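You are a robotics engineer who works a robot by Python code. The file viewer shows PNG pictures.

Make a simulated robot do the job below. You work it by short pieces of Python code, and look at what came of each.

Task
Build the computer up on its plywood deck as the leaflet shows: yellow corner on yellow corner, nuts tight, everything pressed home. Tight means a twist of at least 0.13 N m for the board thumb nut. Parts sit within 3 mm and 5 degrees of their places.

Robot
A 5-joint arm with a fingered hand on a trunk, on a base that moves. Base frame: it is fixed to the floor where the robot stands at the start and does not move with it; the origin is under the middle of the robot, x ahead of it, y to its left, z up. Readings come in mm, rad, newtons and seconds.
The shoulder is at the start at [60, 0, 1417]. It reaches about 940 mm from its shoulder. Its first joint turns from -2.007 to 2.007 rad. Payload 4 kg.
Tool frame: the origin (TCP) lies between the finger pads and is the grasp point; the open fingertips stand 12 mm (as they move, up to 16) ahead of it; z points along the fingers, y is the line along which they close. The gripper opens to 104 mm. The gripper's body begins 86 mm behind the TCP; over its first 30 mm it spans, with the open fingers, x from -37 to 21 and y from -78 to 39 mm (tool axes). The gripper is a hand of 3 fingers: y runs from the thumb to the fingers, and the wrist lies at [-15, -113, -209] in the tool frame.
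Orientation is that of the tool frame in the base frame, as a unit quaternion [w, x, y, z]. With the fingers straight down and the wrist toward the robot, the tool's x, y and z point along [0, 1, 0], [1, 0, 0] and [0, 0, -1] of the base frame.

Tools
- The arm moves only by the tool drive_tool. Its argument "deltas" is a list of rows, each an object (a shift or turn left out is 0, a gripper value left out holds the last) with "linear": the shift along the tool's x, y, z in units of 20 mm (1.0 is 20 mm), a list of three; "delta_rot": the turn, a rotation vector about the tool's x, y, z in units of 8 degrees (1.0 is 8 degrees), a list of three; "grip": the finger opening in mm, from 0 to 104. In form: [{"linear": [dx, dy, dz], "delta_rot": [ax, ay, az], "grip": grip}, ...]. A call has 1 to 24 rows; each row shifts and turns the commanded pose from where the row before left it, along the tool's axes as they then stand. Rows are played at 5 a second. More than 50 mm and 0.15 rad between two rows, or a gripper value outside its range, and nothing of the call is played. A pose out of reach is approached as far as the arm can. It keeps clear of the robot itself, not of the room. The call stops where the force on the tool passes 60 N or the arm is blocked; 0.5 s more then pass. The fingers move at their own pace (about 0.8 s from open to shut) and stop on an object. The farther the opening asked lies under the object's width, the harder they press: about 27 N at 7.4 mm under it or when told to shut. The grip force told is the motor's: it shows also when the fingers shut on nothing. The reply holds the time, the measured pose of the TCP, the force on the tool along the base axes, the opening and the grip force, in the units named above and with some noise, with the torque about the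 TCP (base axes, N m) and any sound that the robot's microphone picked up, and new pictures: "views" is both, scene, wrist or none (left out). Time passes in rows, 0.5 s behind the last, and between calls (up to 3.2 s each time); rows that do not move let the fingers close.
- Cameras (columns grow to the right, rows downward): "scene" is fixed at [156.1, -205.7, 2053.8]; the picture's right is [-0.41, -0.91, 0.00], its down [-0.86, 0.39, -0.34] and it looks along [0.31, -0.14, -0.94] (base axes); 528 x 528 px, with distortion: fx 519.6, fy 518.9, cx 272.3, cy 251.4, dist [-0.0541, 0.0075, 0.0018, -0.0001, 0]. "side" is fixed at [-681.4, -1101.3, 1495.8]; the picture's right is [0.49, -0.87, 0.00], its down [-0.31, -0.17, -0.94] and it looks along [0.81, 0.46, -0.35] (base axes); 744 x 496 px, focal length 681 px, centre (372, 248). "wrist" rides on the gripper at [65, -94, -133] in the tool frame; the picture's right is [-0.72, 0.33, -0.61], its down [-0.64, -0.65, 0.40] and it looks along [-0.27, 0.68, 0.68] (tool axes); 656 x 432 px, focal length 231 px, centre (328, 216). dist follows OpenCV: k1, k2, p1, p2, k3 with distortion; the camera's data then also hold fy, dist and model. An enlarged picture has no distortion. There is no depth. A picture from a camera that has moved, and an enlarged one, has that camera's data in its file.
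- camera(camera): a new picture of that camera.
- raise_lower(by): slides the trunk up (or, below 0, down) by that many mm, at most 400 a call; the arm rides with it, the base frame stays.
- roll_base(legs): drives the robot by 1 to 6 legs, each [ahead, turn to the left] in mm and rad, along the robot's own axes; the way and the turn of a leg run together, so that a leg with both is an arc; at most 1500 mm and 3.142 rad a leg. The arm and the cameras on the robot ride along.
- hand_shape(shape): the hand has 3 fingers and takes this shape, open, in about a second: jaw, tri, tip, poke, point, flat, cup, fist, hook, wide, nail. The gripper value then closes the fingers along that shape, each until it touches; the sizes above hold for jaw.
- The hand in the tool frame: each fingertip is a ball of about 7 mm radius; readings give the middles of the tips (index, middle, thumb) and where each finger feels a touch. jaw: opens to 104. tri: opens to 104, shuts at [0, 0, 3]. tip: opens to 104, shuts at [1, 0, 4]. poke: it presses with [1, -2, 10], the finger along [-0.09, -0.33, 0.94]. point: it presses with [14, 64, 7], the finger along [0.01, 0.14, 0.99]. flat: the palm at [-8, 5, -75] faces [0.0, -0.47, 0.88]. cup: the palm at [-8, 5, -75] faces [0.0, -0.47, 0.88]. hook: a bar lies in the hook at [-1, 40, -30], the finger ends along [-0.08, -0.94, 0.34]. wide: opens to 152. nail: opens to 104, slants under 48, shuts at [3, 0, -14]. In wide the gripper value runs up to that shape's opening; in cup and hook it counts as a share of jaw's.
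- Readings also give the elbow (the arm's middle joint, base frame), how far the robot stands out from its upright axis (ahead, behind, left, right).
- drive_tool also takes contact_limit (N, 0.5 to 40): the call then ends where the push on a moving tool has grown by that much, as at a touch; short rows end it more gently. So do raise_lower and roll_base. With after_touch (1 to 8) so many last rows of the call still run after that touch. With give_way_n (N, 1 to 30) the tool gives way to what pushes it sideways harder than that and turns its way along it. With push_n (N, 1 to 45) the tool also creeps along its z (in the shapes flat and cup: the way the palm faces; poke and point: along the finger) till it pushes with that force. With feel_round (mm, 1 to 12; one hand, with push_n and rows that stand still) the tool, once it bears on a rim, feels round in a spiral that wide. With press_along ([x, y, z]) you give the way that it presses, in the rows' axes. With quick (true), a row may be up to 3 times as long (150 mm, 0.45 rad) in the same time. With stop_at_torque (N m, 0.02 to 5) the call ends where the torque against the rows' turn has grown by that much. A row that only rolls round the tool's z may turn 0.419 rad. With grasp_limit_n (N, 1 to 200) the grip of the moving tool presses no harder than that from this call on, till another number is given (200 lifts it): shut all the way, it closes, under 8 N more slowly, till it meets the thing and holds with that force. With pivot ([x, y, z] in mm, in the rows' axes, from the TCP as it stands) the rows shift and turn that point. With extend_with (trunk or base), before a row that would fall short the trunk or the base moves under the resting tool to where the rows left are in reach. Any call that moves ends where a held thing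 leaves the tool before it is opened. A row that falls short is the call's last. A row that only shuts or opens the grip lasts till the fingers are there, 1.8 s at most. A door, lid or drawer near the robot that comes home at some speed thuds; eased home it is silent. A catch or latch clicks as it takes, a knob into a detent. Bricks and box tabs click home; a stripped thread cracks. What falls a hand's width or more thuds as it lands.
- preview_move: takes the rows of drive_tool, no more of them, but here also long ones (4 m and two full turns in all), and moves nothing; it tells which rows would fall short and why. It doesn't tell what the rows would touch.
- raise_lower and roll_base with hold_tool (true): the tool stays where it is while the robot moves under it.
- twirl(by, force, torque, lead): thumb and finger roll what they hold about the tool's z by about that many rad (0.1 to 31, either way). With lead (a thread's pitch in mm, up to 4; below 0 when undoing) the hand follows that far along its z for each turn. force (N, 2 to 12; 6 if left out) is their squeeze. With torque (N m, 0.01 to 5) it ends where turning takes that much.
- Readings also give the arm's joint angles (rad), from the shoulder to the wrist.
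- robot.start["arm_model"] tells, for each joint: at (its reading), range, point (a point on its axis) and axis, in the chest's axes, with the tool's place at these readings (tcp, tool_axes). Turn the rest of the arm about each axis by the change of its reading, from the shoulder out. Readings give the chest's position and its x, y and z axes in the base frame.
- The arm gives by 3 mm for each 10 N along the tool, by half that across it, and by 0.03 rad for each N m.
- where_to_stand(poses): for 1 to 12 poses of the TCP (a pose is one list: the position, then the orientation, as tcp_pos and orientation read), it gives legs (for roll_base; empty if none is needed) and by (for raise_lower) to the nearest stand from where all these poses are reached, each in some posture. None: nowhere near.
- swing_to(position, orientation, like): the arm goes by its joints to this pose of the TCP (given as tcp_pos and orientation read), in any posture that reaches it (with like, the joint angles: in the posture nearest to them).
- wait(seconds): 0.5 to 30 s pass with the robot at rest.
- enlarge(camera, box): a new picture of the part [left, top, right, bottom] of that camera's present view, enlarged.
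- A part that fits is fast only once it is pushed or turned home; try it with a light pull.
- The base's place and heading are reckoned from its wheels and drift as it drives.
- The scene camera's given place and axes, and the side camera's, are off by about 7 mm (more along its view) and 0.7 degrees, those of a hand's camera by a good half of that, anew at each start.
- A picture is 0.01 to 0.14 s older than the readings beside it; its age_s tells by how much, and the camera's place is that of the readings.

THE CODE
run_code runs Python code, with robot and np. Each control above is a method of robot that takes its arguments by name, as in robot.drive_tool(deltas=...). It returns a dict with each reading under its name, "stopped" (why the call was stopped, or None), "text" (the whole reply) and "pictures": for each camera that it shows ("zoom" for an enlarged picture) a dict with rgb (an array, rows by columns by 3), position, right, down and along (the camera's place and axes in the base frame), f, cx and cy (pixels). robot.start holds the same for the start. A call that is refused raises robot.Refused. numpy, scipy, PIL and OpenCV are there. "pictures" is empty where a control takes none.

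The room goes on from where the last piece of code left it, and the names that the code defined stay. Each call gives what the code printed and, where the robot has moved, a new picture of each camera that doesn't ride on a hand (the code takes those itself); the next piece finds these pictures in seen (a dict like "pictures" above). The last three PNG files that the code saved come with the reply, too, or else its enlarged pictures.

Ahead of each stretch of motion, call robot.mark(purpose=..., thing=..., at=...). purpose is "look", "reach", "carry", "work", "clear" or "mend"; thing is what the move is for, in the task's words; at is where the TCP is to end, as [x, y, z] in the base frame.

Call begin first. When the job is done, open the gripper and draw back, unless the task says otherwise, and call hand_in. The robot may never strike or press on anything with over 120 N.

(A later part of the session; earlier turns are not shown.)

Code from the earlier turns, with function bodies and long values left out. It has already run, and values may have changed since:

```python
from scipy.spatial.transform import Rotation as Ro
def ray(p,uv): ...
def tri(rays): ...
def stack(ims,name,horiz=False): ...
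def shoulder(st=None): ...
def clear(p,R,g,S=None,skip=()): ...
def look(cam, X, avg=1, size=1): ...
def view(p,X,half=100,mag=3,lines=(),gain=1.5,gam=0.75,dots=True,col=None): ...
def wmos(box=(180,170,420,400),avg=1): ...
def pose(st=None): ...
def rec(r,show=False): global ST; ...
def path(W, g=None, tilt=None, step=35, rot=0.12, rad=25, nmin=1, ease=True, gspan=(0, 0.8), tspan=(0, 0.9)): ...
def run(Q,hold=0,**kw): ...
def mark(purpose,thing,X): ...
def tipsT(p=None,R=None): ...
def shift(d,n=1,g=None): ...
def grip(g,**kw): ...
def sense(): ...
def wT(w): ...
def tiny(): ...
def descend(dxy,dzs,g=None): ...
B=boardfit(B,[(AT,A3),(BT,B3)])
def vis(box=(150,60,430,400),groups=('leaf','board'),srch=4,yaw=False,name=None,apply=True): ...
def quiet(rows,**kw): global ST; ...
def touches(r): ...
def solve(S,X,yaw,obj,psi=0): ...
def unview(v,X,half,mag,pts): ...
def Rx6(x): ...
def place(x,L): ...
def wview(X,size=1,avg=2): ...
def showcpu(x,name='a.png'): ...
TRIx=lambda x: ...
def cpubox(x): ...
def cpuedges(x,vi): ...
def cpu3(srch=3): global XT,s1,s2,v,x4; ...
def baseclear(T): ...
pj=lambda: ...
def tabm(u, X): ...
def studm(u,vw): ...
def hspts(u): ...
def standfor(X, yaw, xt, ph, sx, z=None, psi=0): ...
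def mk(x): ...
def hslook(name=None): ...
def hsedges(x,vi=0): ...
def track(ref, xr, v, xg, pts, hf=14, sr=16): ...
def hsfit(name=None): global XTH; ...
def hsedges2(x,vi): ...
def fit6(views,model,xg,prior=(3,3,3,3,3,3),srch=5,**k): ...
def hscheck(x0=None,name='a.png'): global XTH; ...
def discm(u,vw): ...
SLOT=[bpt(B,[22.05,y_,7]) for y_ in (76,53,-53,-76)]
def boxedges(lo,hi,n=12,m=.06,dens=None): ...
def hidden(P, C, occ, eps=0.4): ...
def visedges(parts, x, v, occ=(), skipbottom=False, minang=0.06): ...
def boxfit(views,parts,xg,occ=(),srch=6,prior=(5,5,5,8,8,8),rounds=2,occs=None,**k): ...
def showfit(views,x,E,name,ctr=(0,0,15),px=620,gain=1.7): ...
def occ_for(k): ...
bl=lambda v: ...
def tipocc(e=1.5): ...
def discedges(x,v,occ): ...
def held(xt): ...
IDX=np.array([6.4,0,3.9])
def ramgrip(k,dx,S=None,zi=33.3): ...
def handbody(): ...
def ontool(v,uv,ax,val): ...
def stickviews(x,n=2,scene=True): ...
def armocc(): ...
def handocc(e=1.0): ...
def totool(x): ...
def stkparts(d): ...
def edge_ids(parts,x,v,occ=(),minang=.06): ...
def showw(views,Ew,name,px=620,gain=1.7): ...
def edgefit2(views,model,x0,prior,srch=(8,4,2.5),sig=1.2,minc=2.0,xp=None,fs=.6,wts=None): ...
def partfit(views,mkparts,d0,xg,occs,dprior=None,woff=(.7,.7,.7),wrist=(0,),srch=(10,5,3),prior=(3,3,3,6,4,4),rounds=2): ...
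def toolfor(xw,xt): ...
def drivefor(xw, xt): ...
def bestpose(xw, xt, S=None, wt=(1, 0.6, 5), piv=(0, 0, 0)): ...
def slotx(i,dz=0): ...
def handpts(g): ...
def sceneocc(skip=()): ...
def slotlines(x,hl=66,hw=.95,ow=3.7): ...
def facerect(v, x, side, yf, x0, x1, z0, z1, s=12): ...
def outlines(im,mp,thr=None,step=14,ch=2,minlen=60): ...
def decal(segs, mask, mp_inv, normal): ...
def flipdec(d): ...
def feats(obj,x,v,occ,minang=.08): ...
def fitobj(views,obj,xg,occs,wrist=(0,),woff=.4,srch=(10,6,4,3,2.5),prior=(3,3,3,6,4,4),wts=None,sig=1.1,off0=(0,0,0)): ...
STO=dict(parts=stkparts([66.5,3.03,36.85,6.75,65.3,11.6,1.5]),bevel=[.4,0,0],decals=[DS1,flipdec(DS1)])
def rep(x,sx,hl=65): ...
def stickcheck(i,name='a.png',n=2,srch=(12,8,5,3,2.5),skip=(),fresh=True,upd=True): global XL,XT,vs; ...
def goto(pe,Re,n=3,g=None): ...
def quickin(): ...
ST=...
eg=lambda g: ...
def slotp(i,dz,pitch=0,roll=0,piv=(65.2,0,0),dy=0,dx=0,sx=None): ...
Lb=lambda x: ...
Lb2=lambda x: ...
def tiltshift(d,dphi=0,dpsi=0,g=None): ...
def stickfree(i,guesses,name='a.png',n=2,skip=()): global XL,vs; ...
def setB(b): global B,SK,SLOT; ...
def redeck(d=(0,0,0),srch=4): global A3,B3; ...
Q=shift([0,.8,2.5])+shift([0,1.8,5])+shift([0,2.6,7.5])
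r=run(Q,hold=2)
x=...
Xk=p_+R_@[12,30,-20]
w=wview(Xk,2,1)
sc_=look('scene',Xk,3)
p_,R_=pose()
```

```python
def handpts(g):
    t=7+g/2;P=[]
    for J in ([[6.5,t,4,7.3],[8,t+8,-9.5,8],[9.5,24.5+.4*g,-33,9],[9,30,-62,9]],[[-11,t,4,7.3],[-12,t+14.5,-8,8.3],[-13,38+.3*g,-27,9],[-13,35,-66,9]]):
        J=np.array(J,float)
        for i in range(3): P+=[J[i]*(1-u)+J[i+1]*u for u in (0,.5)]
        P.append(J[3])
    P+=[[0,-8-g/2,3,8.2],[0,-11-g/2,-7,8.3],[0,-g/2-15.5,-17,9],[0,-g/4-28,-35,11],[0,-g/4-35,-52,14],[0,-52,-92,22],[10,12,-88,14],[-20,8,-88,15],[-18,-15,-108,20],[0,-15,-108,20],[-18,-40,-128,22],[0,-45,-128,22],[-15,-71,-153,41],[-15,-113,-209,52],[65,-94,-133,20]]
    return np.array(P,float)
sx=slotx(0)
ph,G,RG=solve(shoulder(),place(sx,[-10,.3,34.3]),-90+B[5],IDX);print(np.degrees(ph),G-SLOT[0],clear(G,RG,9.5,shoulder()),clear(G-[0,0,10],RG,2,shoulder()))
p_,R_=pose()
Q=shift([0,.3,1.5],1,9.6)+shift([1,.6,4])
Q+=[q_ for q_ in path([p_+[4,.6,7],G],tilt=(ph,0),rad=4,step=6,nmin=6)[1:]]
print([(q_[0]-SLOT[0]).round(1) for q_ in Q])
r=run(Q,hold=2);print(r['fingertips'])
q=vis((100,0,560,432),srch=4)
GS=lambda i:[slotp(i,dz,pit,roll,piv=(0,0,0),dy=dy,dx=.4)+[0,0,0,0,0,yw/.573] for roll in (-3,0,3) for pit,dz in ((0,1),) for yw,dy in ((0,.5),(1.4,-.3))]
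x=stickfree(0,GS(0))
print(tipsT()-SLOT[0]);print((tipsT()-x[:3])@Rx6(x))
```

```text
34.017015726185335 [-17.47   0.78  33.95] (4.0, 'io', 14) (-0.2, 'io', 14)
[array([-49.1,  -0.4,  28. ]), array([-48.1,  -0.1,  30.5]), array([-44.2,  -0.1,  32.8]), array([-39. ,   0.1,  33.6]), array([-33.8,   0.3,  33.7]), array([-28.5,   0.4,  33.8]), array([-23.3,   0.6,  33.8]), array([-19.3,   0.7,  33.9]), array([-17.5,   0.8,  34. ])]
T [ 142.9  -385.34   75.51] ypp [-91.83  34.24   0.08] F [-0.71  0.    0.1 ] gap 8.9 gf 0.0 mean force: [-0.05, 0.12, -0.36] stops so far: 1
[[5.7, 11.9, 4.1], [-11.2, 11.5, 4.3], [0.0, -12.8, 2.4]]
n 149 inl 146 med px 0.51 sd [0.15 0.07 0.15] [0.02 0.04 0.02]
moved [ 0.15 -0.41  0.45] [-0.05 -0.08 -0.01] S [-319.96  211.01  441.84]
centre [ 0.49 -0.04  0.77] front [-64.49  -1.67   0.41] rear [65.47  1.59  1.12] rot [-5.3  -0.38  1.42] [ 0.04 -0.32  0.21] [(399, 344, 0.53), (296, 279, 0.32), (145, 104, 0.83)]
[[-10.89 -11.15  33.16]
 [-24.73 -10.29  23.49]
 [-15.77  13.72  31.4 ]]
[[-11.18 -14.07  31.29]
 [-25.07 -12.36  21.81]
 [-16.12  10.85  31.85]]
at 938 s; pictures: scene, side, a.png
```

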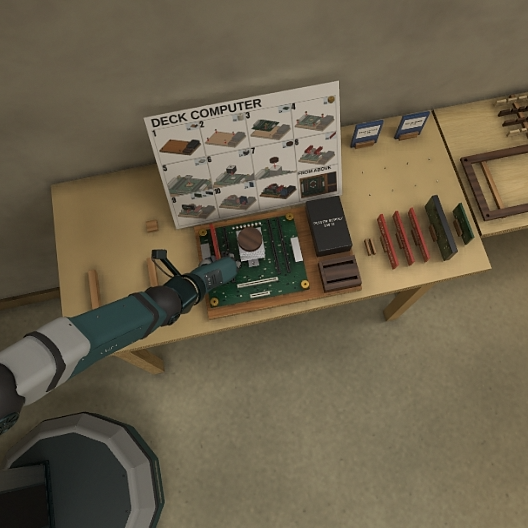

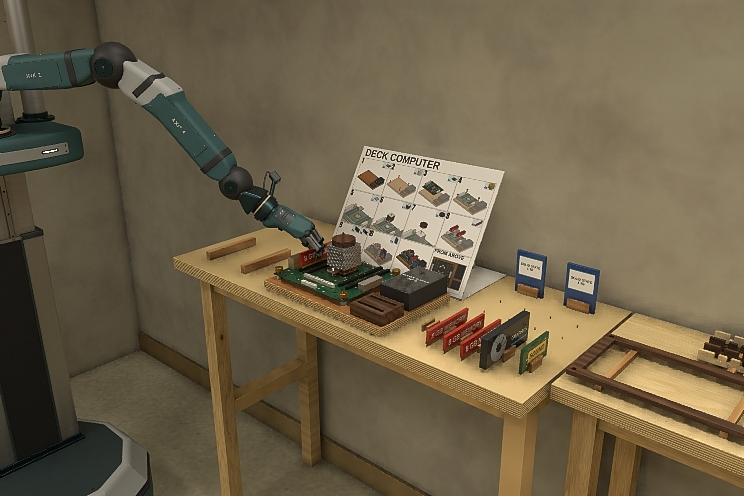

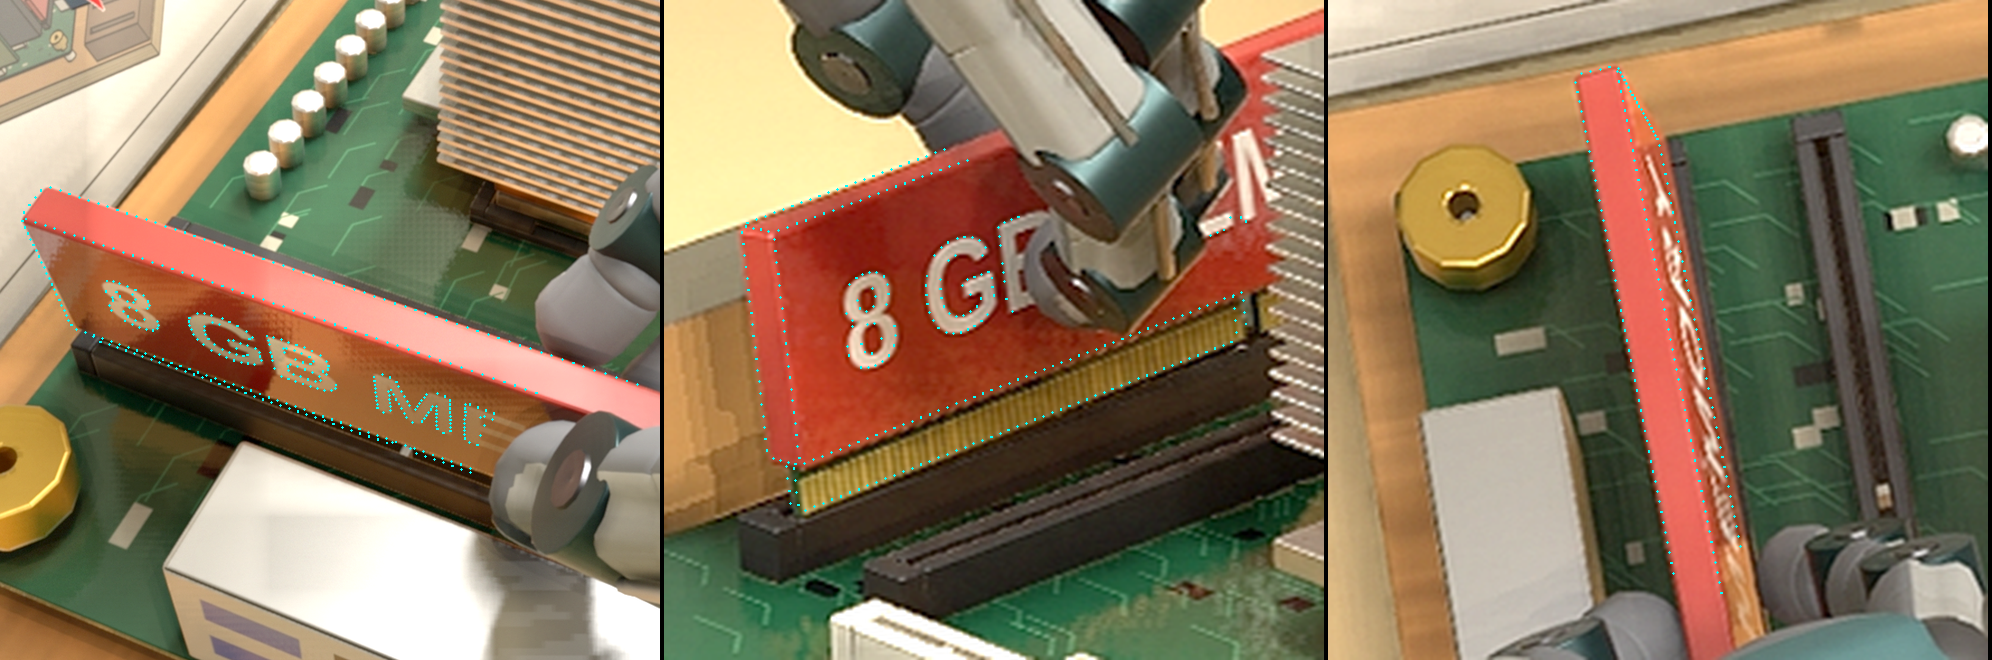

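```python
r=grip(0,grasp_limit_n=20);print(r['fingertips'],touches(r))
q=vis((100,0,560,432),srch=4)
x=stickfree(0,GS(0));XT=totool(x);print((tipsT()-x[:3])@Rx6(x))
```

```text
T [ 143.05 -385.75   75.96] ypp [-91.83  34.24   0.08] F [-0.24  0.27  0.2 ] gap 2.8 gf 20.0 mean force: [0.1, -0.26, 0.16] touch: [[2.0, 4.8, 4.2], [-11.1, 2.8, 3.1], [-0.9, -3.5, 1.7]] stops so far: 1
[[1.5, 8.2, 4.1], [-11.5, 8.5, 3.2], [-0.4, -8.5, 2.0]] [[2.0, 4.8, 4.2], [-11.1, 2.8, 3.1], [-0.9, -3.5, 1.7]]
n 149 inl 145 med px 0.52 sd [0.15 0.07 0.15] [0.02 0.04 0.02]
moved [-0.32 -0.19 -0.14] [-0.07 -0.07 -0.02] S [-320.28  210.82  441.7 ]
centre [-0.26  1.79  1.63] front [-65.22  -0.49   2.17] rear [64.7   4.08  1.09] rot [0.99 0.49 2.01] [0.17 0.08 0.01] [(416, 337, 0.36), (285, 263, 0.3), (54, 47, 0.31)]
[[-14.66  -8.71  29.07]
 [-25.86  -8.67  22.41]
 [-16.75   8.09  29.45]]
at 940 s; pictures: scene, side, a.png
```

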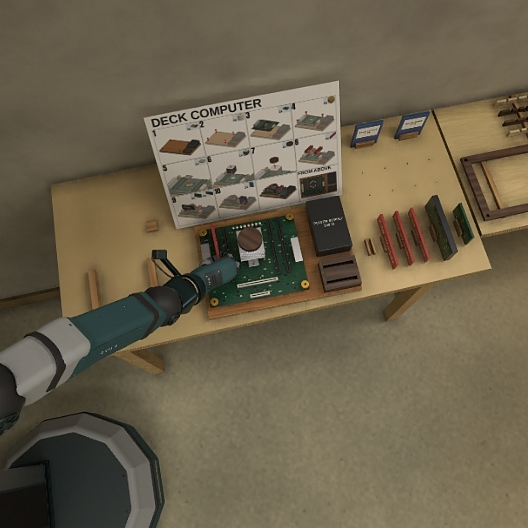

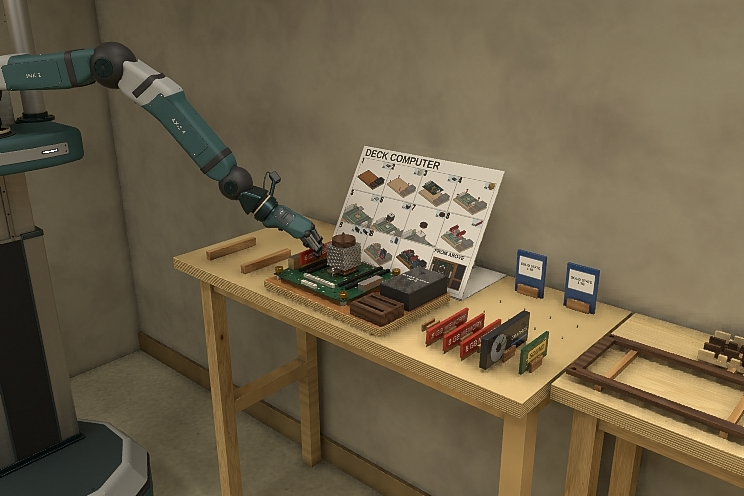

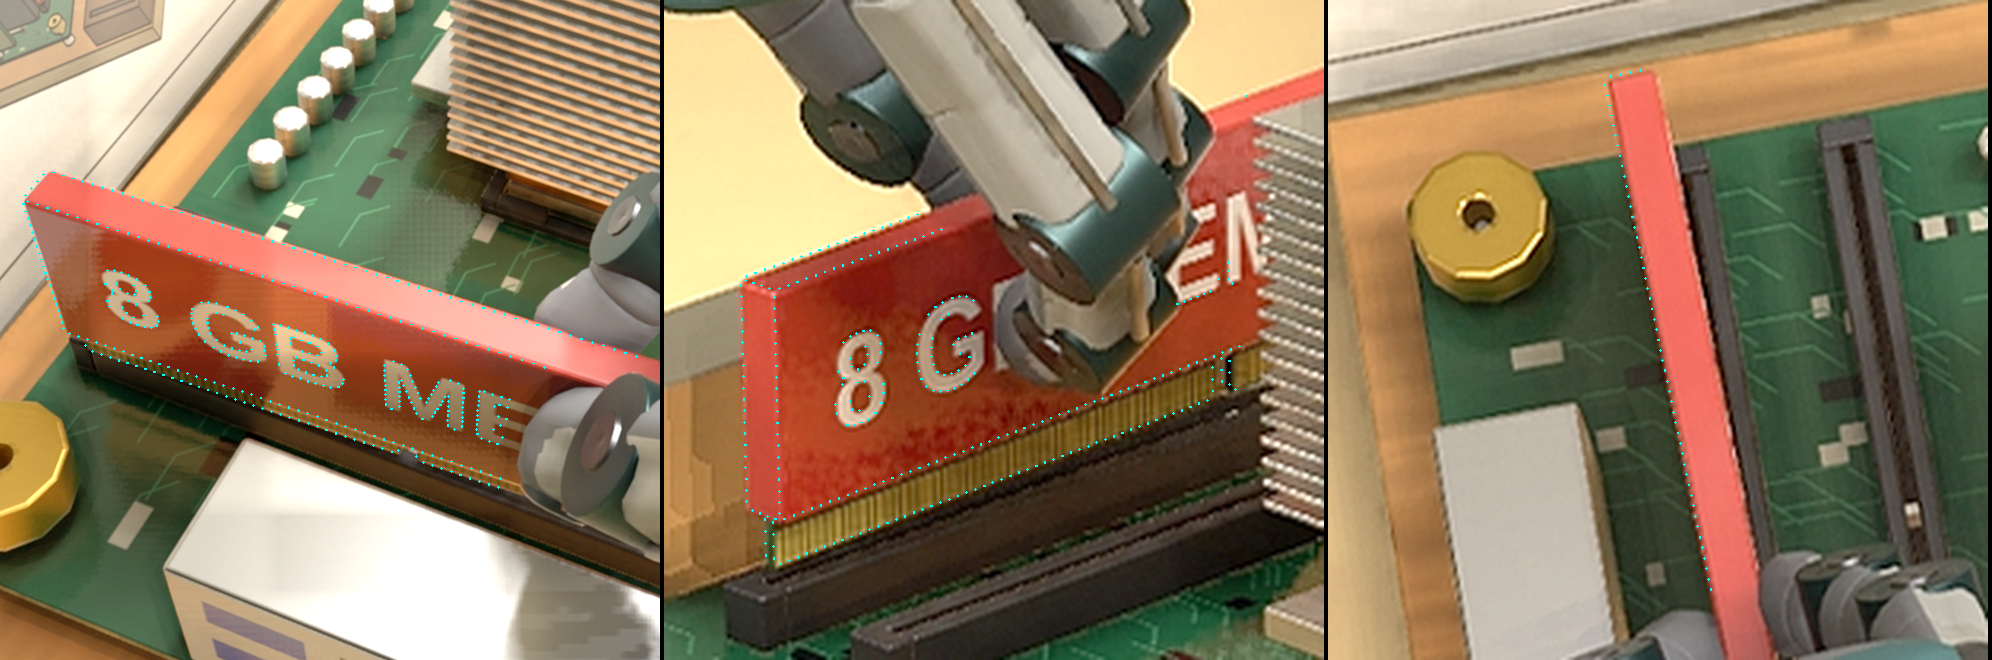

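```python
xw=slotp(0,1.7,0,0,piv=(-65,0,0),dy=.5,dx=.2)
pe,Re,a,er=bestpose(xw,XT,wt=(.7,1,8),piv=(-65,0,0));print(pe-pose()[0],np.degrees(a),er)
r=run(goto(pe,Re,4),hold=2);print(r['fingertips'])
q=vis((100,0,560,432),srch=4);stickcheck(0,name=None);tiny()
```

```text
[-0.65 -1.31  1.03] [36.05  1.34] [ 2.18 -1.38  0.03]
T [ 142.71 -386.37   76.28] ypp [-93.54  35.74   1.23] F [ 0.38  0.15 -0.3 ] gap 2.3 gf 20.3 mean force: [-0.27, -0.14, -0.17] touch: [[7.9, 1.6, 4.2], [-10.2, 4.0, 5.0], [0.3, -3.6, 3.6]] stops so far: 1
[[8.1, 5.5, 3.9], [-11.1, 8.6, 4.1], [-0.4, -8.5, 2.0]]
n 145 inl 143 med px 0.52 sd [0.15 0.07 0.16] [0.02 0.04 0.02]
moved [-0.67 -1.03  0.76] [-0.15 -0.15 -0.14] S [-320.94  209.79  442.46]
centre [0.93 1.42 3.56] front [-63.87   0.73  -1.54] rear [65.72  2.1   8.67] rot [ 1.39 -4.5   0.66] woff [ 0.13 -0.04  0.08] ([(144, 77, 1.12), (185, 126, 0.54), (4, 4, 0.4)], array([0.24, 0.25, 0.17, 0.39, 0.32, 0.22])) moved [ 0.98  1.    0.2  -1.32 -5.98  0.62]
at 941 s; pictures: scene, side, t.png
```

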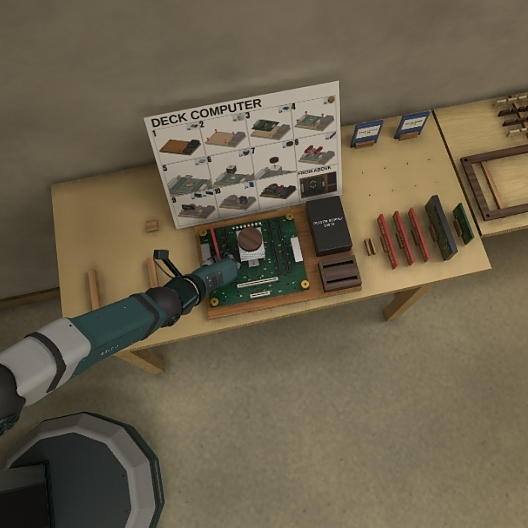

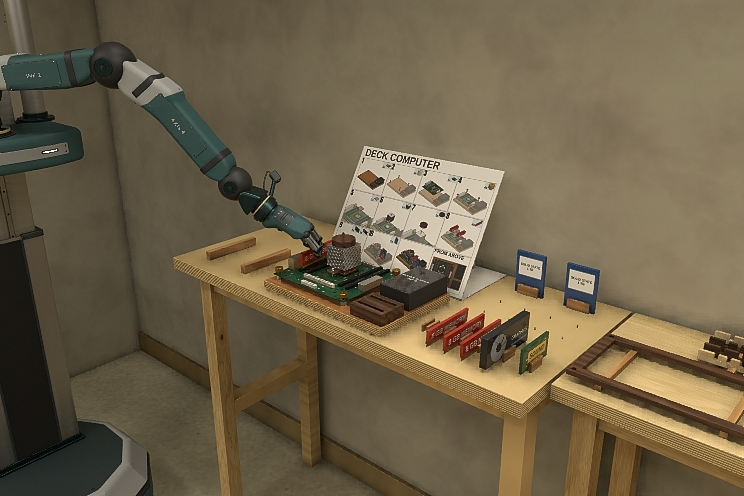

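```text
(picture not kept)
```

```python
def GS2(i,x0): return [x0+np.array([0,0,0,rl/.573,pt/.573,yw/.573]) for rl in (-2,2) for pt in (-2,0,2) for yw in (-2,0,2)]
x=stickfree(0,GS2(0,XL));XT=totool(x);print((tipsT()-x[:3])@Rx6(x))
```

```text
centre [0.18 1.54 3.28] front [-64.59  -3.43   0.97] rear [64.94  6.51  5.59] rot [ 1.24 -1.99  4.41] [ 0.05 -0.07 -0.03] [(390, 323, 0.33), (276, 235, 0.31), (4, 4, 0.1)]
[[ -9.48  -7.1   33.12]
 [-25.57  -8.44  22.27]
 [-15.99   7.71  29.93]]
at 941 s; pictures: a.png
```

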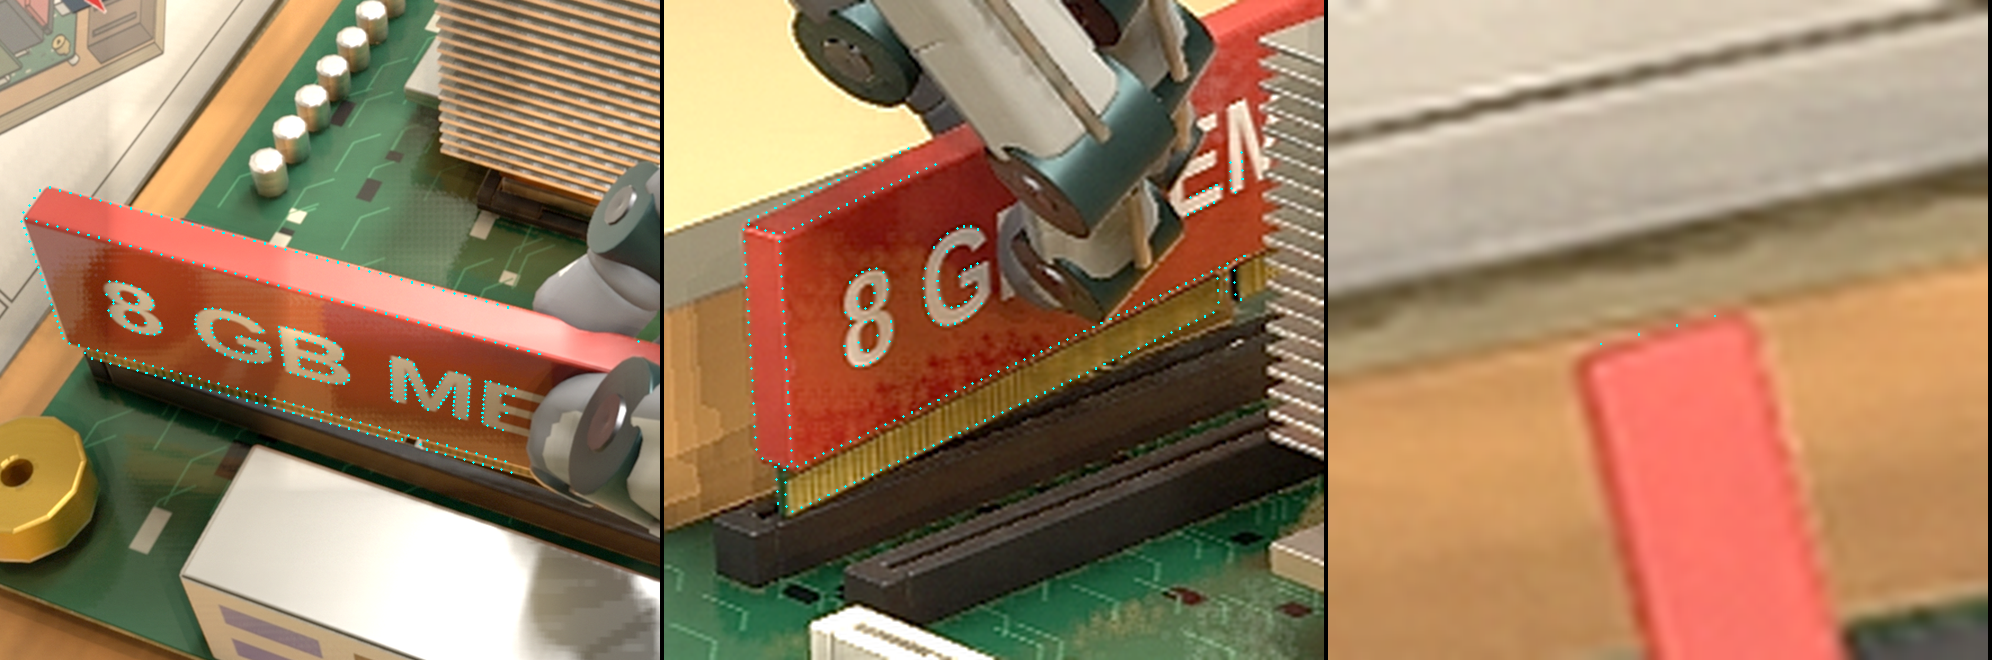

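```python
r=rec(robot.drive_tool(deltas=[{'grip':0.},{},{},{},{}],grasp_limit_n=13));print(r['fingertips'])
q=vis((100,0,560,432),srch=4)
x=stickfree(0,GS2(0,XL),name=None);XT=totool(x);print((tipsT()-x[:3])@Rx6(x));tiny()
```

```text
T [ 142.52 -388.09   77.88] ypp [-93.54  35.81   1.15] F [-0.81 -0.01  0.6 ] gap 2.9 gf 12.7 mean force: [0.0, 0.04, 0.1] touch: [[5.7, 3.5, 4.6], [-10.6, 3.2, 2.9], [-0.9, -4.4, 2.7]] stops so far: 1
[[4.8, 6.6, 3.9], [-11.4, 8.7, 3.1], [-0.6, -8.7, 1.9]]
n 146 inl 144 med px 0.52 sd [0.15 0.07 0.16] [0.02 0.04 0.02]
moved [-0.25  0.63 -1.12] [-0.05 -0.08 -0.12] S [-321.19  210.42  441.33]
centre [-2.3   2.53  1.31] front [-67.26   0.42   2.56] rear [62.65  4.64  0.05] rot [4.76 1.18 1.81] [ 0.19 -0.03  0.09] [(406, 324, 0.42), (307, 292, 0.3), (99, 96, 0.44)]
[[-10.99  -7.52  32.9 ]
 [-24.52  -9.28  23.88]
 [-15.48   7.98  30.28]]
at 942 s; pictures: scene, side, t.png
```

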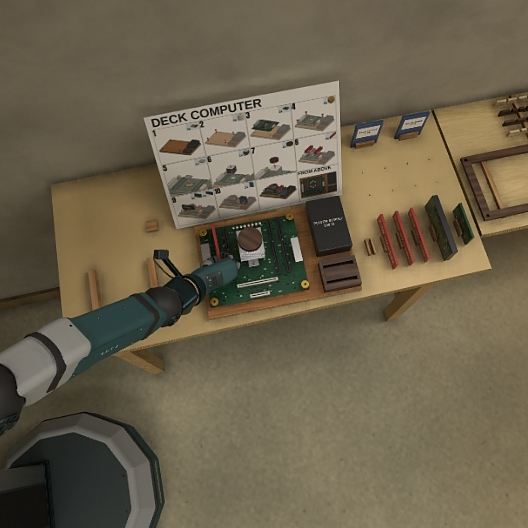

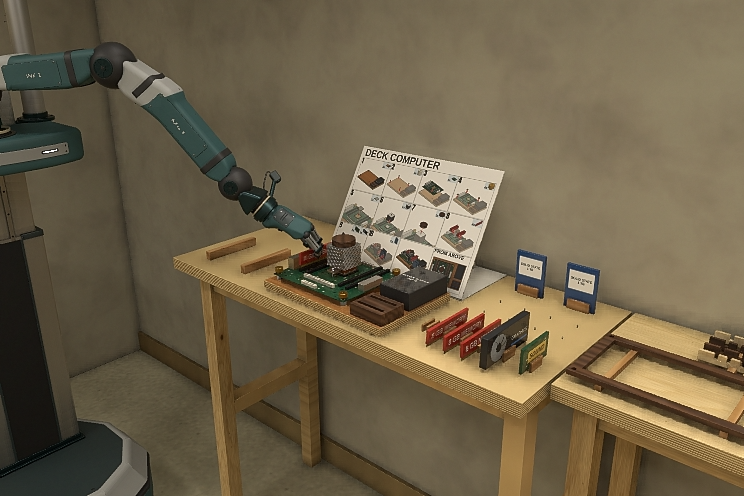

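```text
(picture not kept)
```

```python
xw=slotp(0,2.0,-2,0,piv=(-65,0,0),dy=.5,dx=.2)
pe,Re,a,er=bestpose(xw,XT,wt=(.35,1,8),piv=(-65,0,0));print(pe-pose()[0],np.degrees(a),er+[0,-2,0])
Q=goto(pe,Re,5);Q=[(q_[0]+[0,0,dz],q_[1],None) for q_,dz in zip(Q,(1.2,1.2,.8,.4,0))]
r=run(Q,hold=2);print(r['fingertips'])
q=vis((100,0,560,432),srch=4)
x=stickfree(0,GS2(0,held(XT)),name=None);print((x-held(XT)).round(2));XT=totool(x);tiny()
```

```text
[ 0.25 -0.86  2.54] [39.52  0.22] [ 3.61 -2.53  0.01]
T [ 141.92 -388.71   79.15] ypp [-95.58  39.61   0.27] F [-0.58  0.53 -0.1 ] gap 3.3 gf 12.8 mean force: [-0.53, -0.15, -0.56] touch: [[4.8, 3.3, 4.3], [-10.8, 3.7, 3.2], [-0.5, -2.4, 3.8]] stops so far: 1
[[5.2, 8.2, 4.4], [-11.4, 8.7, 3.1], [-0.5, -9.1, 2.2]]
n 167 inl 164 med px 0.49 sd [0.12 0.07 0.14] [0.02 0.03 0.02]
moved [0.11 0.17 0.26] [-0.09 -0.01 -0.06] S [-321.08  210.6   441.6 ]
centre [ 0.03 -0.35  5.24] front [-64.79   3.46   2.11] rear [64.84 -4.16  8.36] rot [ 4.81 -2.9  -3.24] [0.27 0.04 0.1 ] [(414, 330, 0.51), (266, 244, 0.3), (53, 53, 0.27)]
[ 0.3  -0.57  0.21  2.03 -0.48 -5.42]
at 944 s; pictures: scene, side, t.png
```

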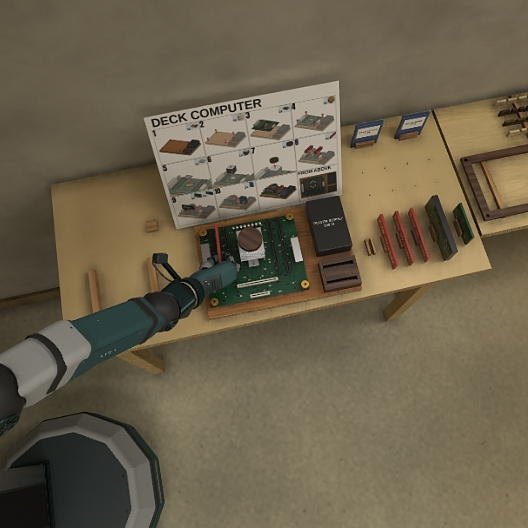

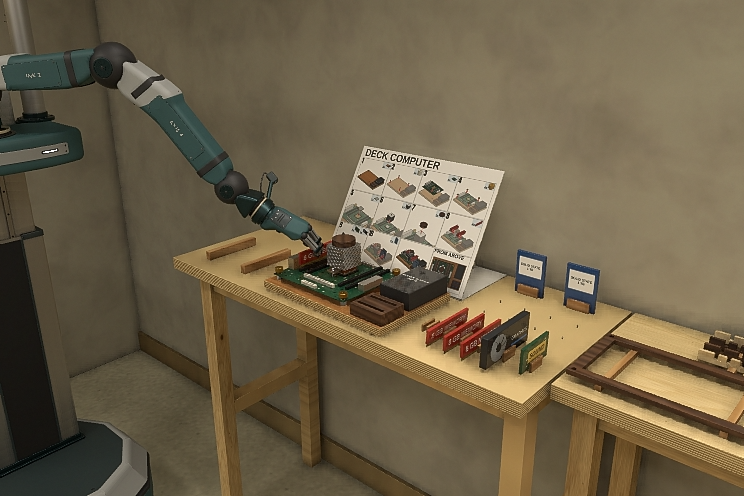

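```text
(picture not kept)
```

```python
xw=slotp(0,2.3,-1,0,piv=(-65,0,0),dy=.5,dx=.2)
pe,Re,a,er=bestpose(xw,XT,wt=(.6,1,8),piv=(-65,0,0));print(pe-pose()[0],np.degrees(a),er+[0,-1,0])
Q=goto(pe,Re,5);Q=[(q_[0]+[0,0,dz],q_[1],None) for q_,dz in zip(Q,(.6,.8,.8,.4,0))]
r=run(Q,hold=2);print(r['fingertips'])
q=vis((100,0,560,432),srch=4)
x=stickfree(0,GS2(0,held(XT)),name=None);print((x-held(XT)).round(2));XT=totool(x);tiny()
```

```text
[ 1.2   2.21 -0.91] [38.16 -4.09] [ 0.55 -1.25  0.01]
T [ 143.34 -385.31   78.07] ypp [-92.24  37.88  -3.92] F [-0.55 -0.38 -0.8 ] gap 3.3 gf 12.9 mean force: [0.1, -0.23, -0.43] touch: [[4.8, 3.0, 4.5], [-11.2, 2.4, 3.1], [-0.5, -3.3, 2.7]] stops so far: 1
[[5.2, 8.2, 4.4], [-11.4, 8.7, 3.1], [-0.5, -9.1, 2.2]]
n 180 inl 177 med px 0.51 sd [0.12 0.06 0.13] [0.02 0.03 0.02]
moved [-0.03 -0.29  0.57] [-0.12 -0.08 -0.09] S [-321.1   210.32  442.16]
centre [0.25 1.6  3.85] front [-64.74   1.39   2.6 ] rear [65.24  1.81  5.1 ] rot [ 0.75 -1.1   0.19] [ 0.13 -0.11  0.09] [(412, 324, 0.39), (284, 259, 0.28), (54, 49, 0.28)]
[ 0.17  0.24  0.08  0.05 -0.23  0.21]
at 945 s; pictures: scene, side, t.png
```

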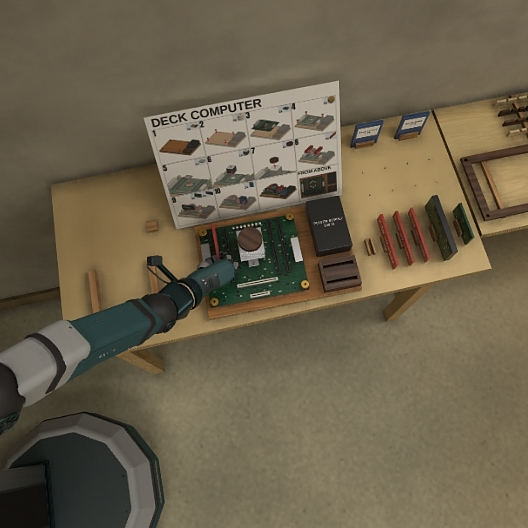

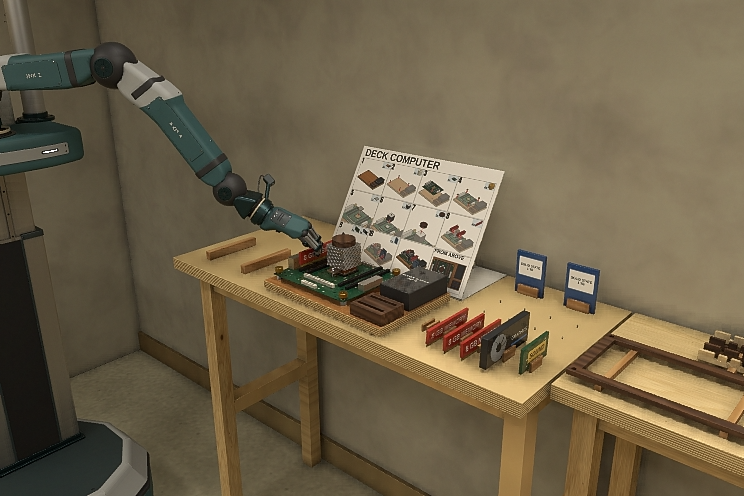

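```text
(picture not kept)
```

```python
r=run(shift([-.25,-1.15,-1.2],2),hold=2)
q=vis((100,0,560,432),srch=4);stickcheck(0,name=None);tiny()
```

```text
T [ 142.35 -387.     77.19] ypp [-92.36  37.88  -3.92] F [-0.15  0.38 -1.3 ] gap 3.3 gf 12.8 mean force: [-0.01, -0.01, -0.33] touch: [[5.1, 2.4, 4.0], [-10.9, 2.9, 3.9], [-0.2, -3.1, 2.4]] stops so far: 1
n 177 inl 175 med px 0.48 sd [0.12 0.06 0.13] [0.02 0.03 0.02]
moved [ 1.37  0.62 -0.28] [-0.11 -0.08  0.02] S [-319.74  210.93  441.89]
centre [0.68 0.29 2.1 ] front [-64.31  -0.12   1.16] rear [65.67  0.7   3.04] rot [-0.17 -0.83  0.36] woff [ 0.13 -0.16  0.1 ] ([(400, 319, 0.36), (315, 291, 0.27), (55, 52, 0.26)], array([0.14, 0.13, 0.12, 0.21, 0.18, 0.13])) moved [-0.01 -0.51 -0.02 -1.61  0.49  0.51]
at 946 s; pictures: scene, side, t.png
```

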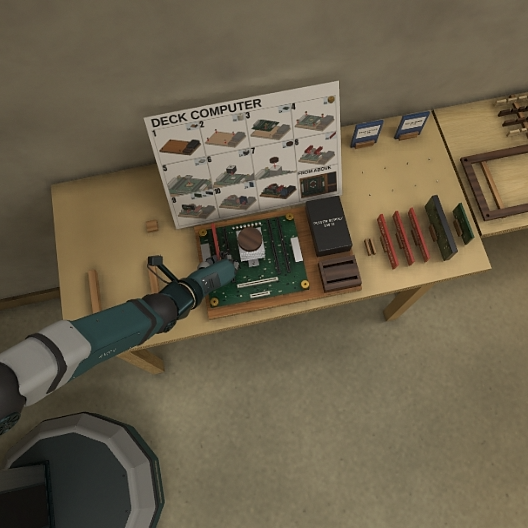

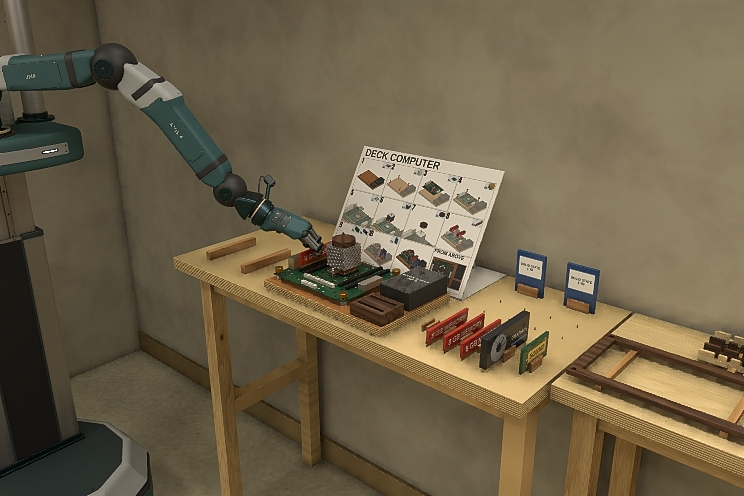

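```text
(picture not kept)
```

```python
mark('work','RAM stick',pose()[0]-[0,0,8])
r=run(shift([-.8,.4,0])+descend([-.9,.4],[0,.8,1.6,2.4,3.2]),hold=1,contact_limit=3)
q=vis((100,0,560,432),srch=4);stickcheck(0,name=None);tiny()
```

```text
T [ 142.76 -386.17   74.57] ypp [-92.45  38.06  -4.08] F [ 0.35 -0.36  2.2 ] gap 3.2 gf 13.2 touch: [[4.8, 2.9, 4.0], [-10.7, 3.2, 3.3], [0.5, -3.2, 2.9]] stops so far: 1
n 175 inl 173 med px 0.48 sd [0.12 0.06 0.13] [0.02 0.03 0.02]
moved [-0.54 -0.4   0.33] [-0.13 -0.11 -0.03] S [-320.31  210.62  442.22]
centre [-0.18 -0.71  0.72] front [-65.14   1.53   0.14] rear [64.78 -2.95  1.3 ] rot [-0.51 -0.5  -1.97] woff [ 0.14 -0.11  0.08] ([(418, 333, 0.32), (303, 287, 0.3), (99, 86, 0.31)], array([0.14, 0.11, 0.12, 0.19, 0.17, 0.13])) moved [ 0.51 -0.66  0.57 -0.31  0.88 -3.93]
at 948 s; pictures: scene, side, t.png
```

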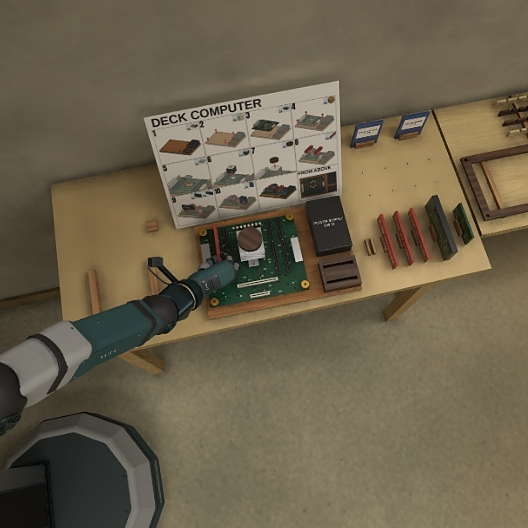

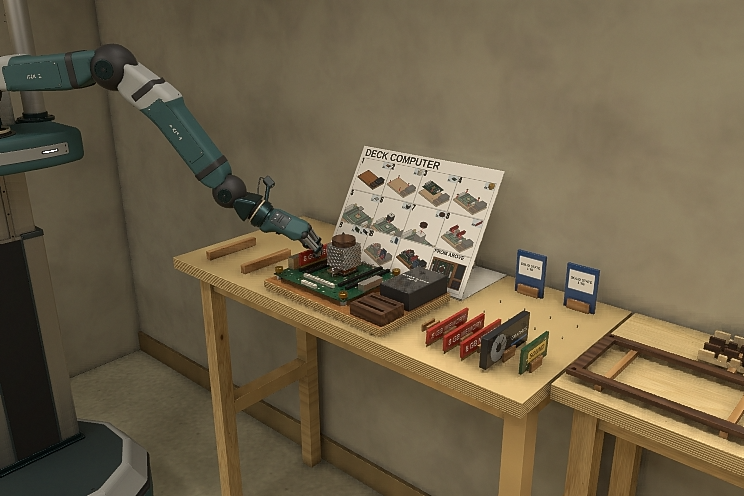

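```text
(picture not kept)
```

```python
mark('mend','RAM stick',pose()[0]+[0,0,3])
r=run(shift([.2,0,4.2],3),hold=1)
def inh():
    xg=held(XT);w=wT(wmos((200,200,330,290),1));best=None
    for yw in (0,-2,2):
        x,off,inf,Ew=fitobj([w],STO,xg+[0,0,0,0,0,yw/.573],[handocc()+handbody()+sceneocc()],wrist=(),srch=(14,10,6,3,2.5))
        if best is None or inf[0][0][1]>best[1]: best=(x,inf[0][0][1])
    t=totool(best[0]);return np.degrees(Ro.from_matrix(t[1]@XT0[1].T).as_rotvec()).round(2),(t[0]-XT0[0]).round(2),best[1],best[0]
XT0=XT;a=inh();print(a[:3]);XT=totool(a[3])
for kw in ({},{},{'contact_limit':3}):
    r=quiet([{}]*4,**kw);sense();a=inh();XT=totool(a[3]);print(r['time_s'],a[:3],r['fingertips'],r['grip_force'])
tiny()
```

```text
T [ 142.98 -386.26   78.99] ypp [-92.4   38.06  -4.08] F [ 0.18 -0.58 -2.  ] gap 3.2 gf 12.3 touch: [[3.9, 2.7, 4.1], [-11.0, 2.7, 2.6], [-0.6, -2.6, 2.7]] stops so far: 1
(array([ 0.42, -0.13, -0.02]), array([-0.13, -0.43, -0.31]), 316)
949.8 (array([ 0.43, -0.08, -0.03]), array([-0.13, -0.42, -0.29]), 321) [[5.2, 8.2, 4.4], [-12.0, 8.1, 3.7], [0.7, -9.5, 1.7]] 12.9
950.7 (array([ 0.75,  0.64, -1.25]), array([ 0.09, -0.71, -0.66]), 341) [[5.2, 8.2, 4.4], [-12.5, 7.6, 4.3], [-0.8, -9.3, 1.9]] 12.8
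951.7 (array([ 0.75,  0.57, -1.25]), array([ 0.09, -0.72, -0.7 ]), 340) [[5.2, 8.2, 4.4], [-12.5, 7.6, 4.3], [-0.8, -9.3, 1.9]] 13.3
at 952 s; pictures: scene, side, t.png
```

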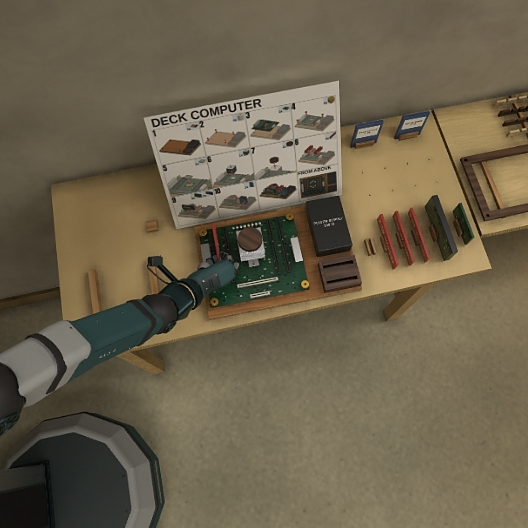

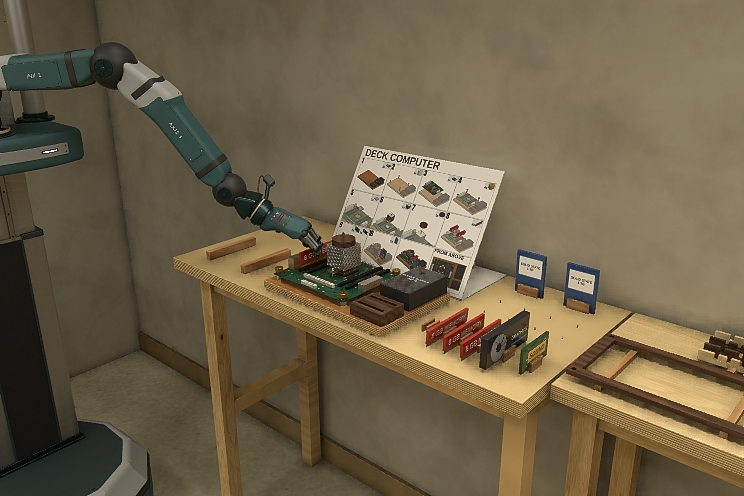

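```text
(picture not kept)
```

```python
print(ST['text'])
q=vis((100,0,560,432),srch=4);stickcheck(0)
```

```text
time_s: 951.7
tcp_pos: [550.8, -225.1, 938.6]
orientation: [0.062, 0.942, -0.073, 0.322]
force: [-0.3, 0.2, -0.8]
mean force: [0.14, -0.08, -0.59]
moment: [-0.03, -0.01, -0.02]
finger_gap: 3.3
grip_force: 13.3
shape: jaw
fingertips: [[5.2, 8.2, 4.4], [-12.5, 7.6, 4.3], [-0.8, -9.3, 1.9]]
touch: [[4.9, 3.0, 4.2], [-12.1, 3.7, 3.1], [-0.2, -4.0, 3.4]]
joint angles: [-0.614, 1.311, 0.0, 1.216, 0.0, -0.332, 0.86]
elbow: [327.3, 133.4, 1355.8]
joints allow a turn about the tool's z of: [0.0, 0.0]
trunk travel left (down, up): [-815.0, 175.0]
robot x, y, heading: [181.4, 492.4, -1.708]
stands out: [705.0, 286.0, 483.0, 326.0]
chest position: [180.7, 489.6, 1303.3]
chest axes: [[-0.1383, -0.9904, -0.0001], [0.9904, -0.1383, -0.0002], [0.0002, -0.0001, 1.0]]
stops so far: 1
n 179 inl 175 med px 0.48 sd [0.12 0.06 0.13] [0.02 0.03 0.02]
moved [-0.54 -0.15  0.19] [-0.06 -0.09 -0.1 ] S [-320.82  210.39  442.41]
centre [ 0.12 -0.33  4.07] front [-64.86  -0.22   2.36] rear [65.1  -0.45  5.78] rot [-0.44 -1.51 -0.11] woff [ 0.22 -0.04  0.12] ([(421, 332, 0.43), (290, 269, 0.3), (81, 70, 0.3)], array([0.14, 0.12, 0.12, 0.22, 0.18, 0.13])) moved [ 0.35 -0.4  -0.8   0.42 -0.94  0.57]
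at 952 s; pictures: a.png
```

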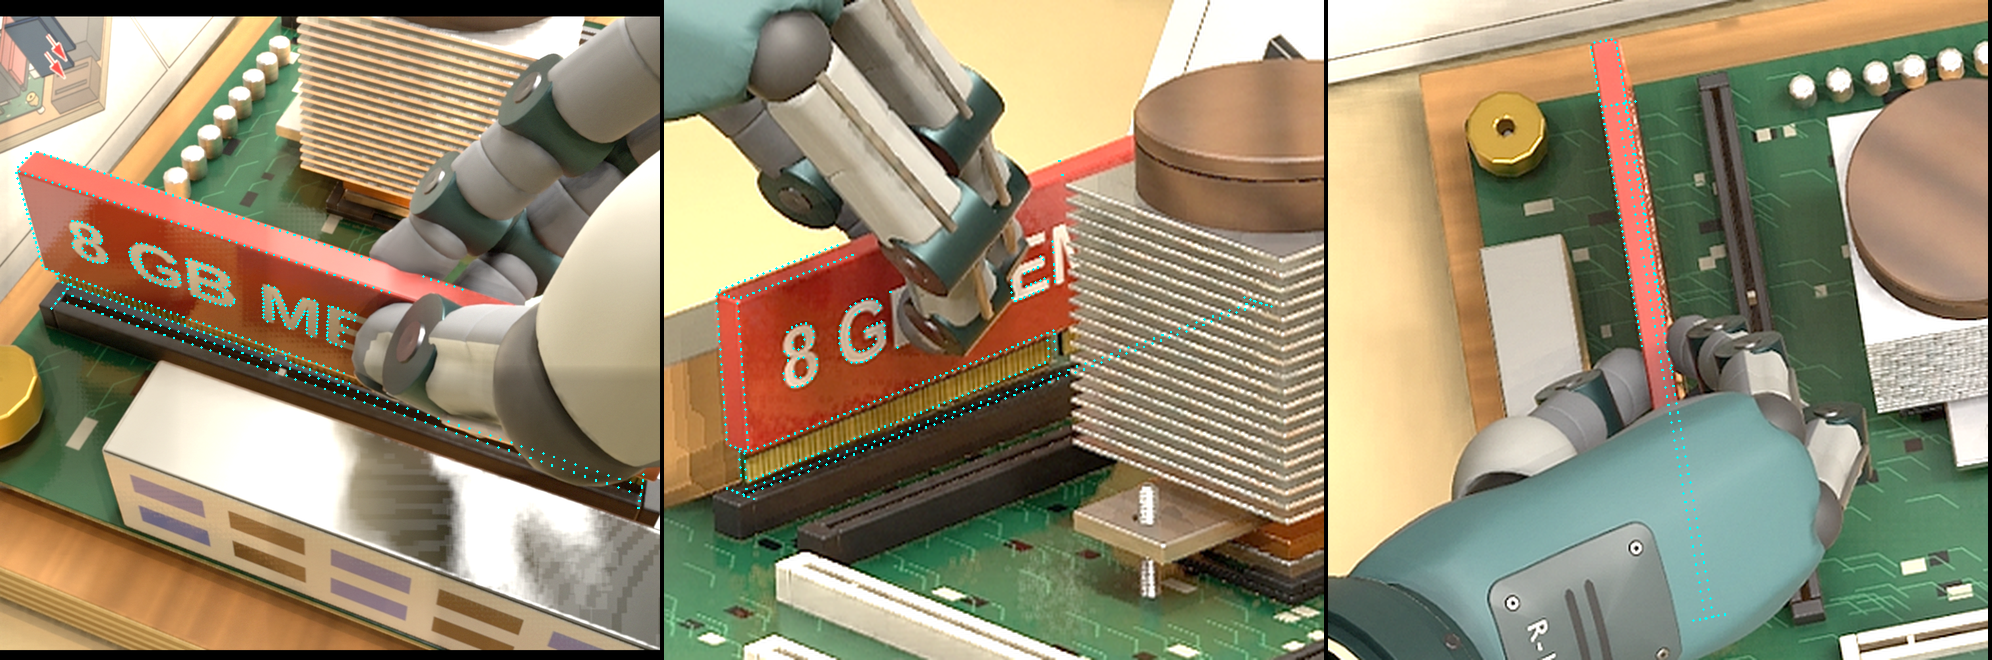

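```python
mark('work','RAM stick',pose()[0]-[0,0,10])
r=run(shift([0,.8,-.5])+shift([0,.8,-2.3])+shift([-.1,.8,-4.3]))
q=vis((100,0,560,432),srch=4);stickcheck(0,name=None);tiny()
```

```text
T [ 141.9  -385.86   74.73] ypp [-92.4   38.06  -4.08] F [-0.54 -0.48  1.  ] gap 3.3 gf 13.2 touch: [[5.4, 2.7, 3.8], [-12.3, 2.4, 2.8], [-0.8, -3.3, 2.6]] stops so far: 1
n 176 inl 172 med px 0.48 sd [0.12 0.06 0.13] [0.02 0.03 0.02]
moved [ 0.42 -0.07  0.67] [-0.08 -0.12 -0.08] S [-320.56  210.59  443.18]
centre [-0.46  0.55  0.81] front [-65.46   0.51  -0.01] rear [64.53  0.6   1.63] rot [-0.06 -0.72  0.04] woff [-0.   -0.21  0.11] ([(411, 295, 0.59), (307, 280, 0.29), (55, 53, 0.27)], array([0.14, 0.14, 0.12, 0.26, 0.18, 0.13])) moved [-0.38  0.24 -0.15  0.69  1.36  0.26]
at 953 s; pictures: scene, side, t.png
```

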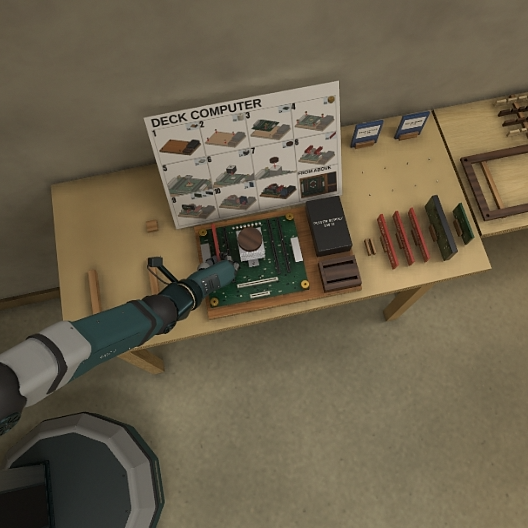

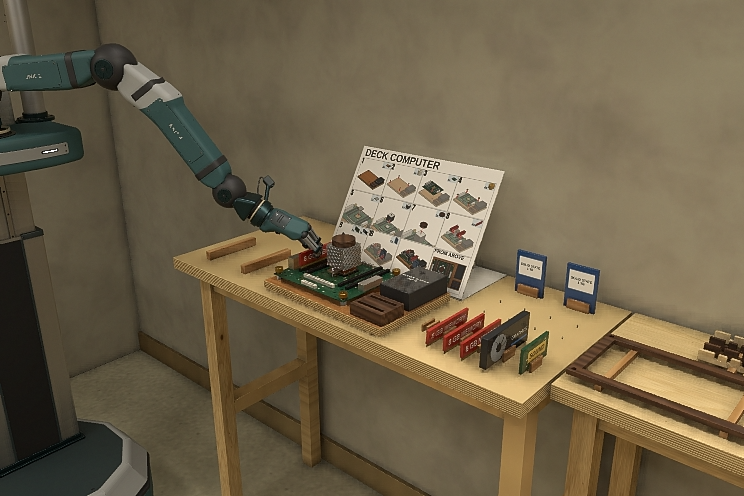

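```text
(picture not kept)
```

```python
r=run(shift([.5,0,.6])+shift([1.0,0,.6])+shift([1.0,0,-1])+shift([.9,0,-2.8]))
q=vis((100,0,560,432),srch=4);stickcheck(0,name=None);tiny()
```

```text
T [ 142.65 -386.49   74.32] ypp [-92.48  38.17  -4.07] F [-1.59 -0.22  3.9 ] gap 3.3 gf 12.9 touch: [[4.5, 2.8, 4.4], [-12.5, 2.9, 2.8], [-0.3, -2.9, 2.7]] stops so far: 1
n 176 inl 172 med px 0.47 sd [0.12 0.06 0.13] [0.02 0.03 0.02]
moved [ 0.31  0.73 -0.  ] [-0.13 -0.08  0.03] S [-320.83  212.23  442.97]
centre [ 0.02  0.52 -0.05] front [-64.97   0.54  -0.89] rear [65.02  0.51  0.78] rot [-0.36 -0.73 -0.01] woff [ 0.03 -0.17  0.1 ] ([(410, 305, 0.52), (248, 235, 0.33), (96, 76, 0.52)], array([0.15, 0.13, 0.12, 0.24, 0.19, 0.14])) moved [-0.21 -0.19  0.18 -0.54  0.18  0.04]
at 954 s; pictures: scene, side, t.png
```

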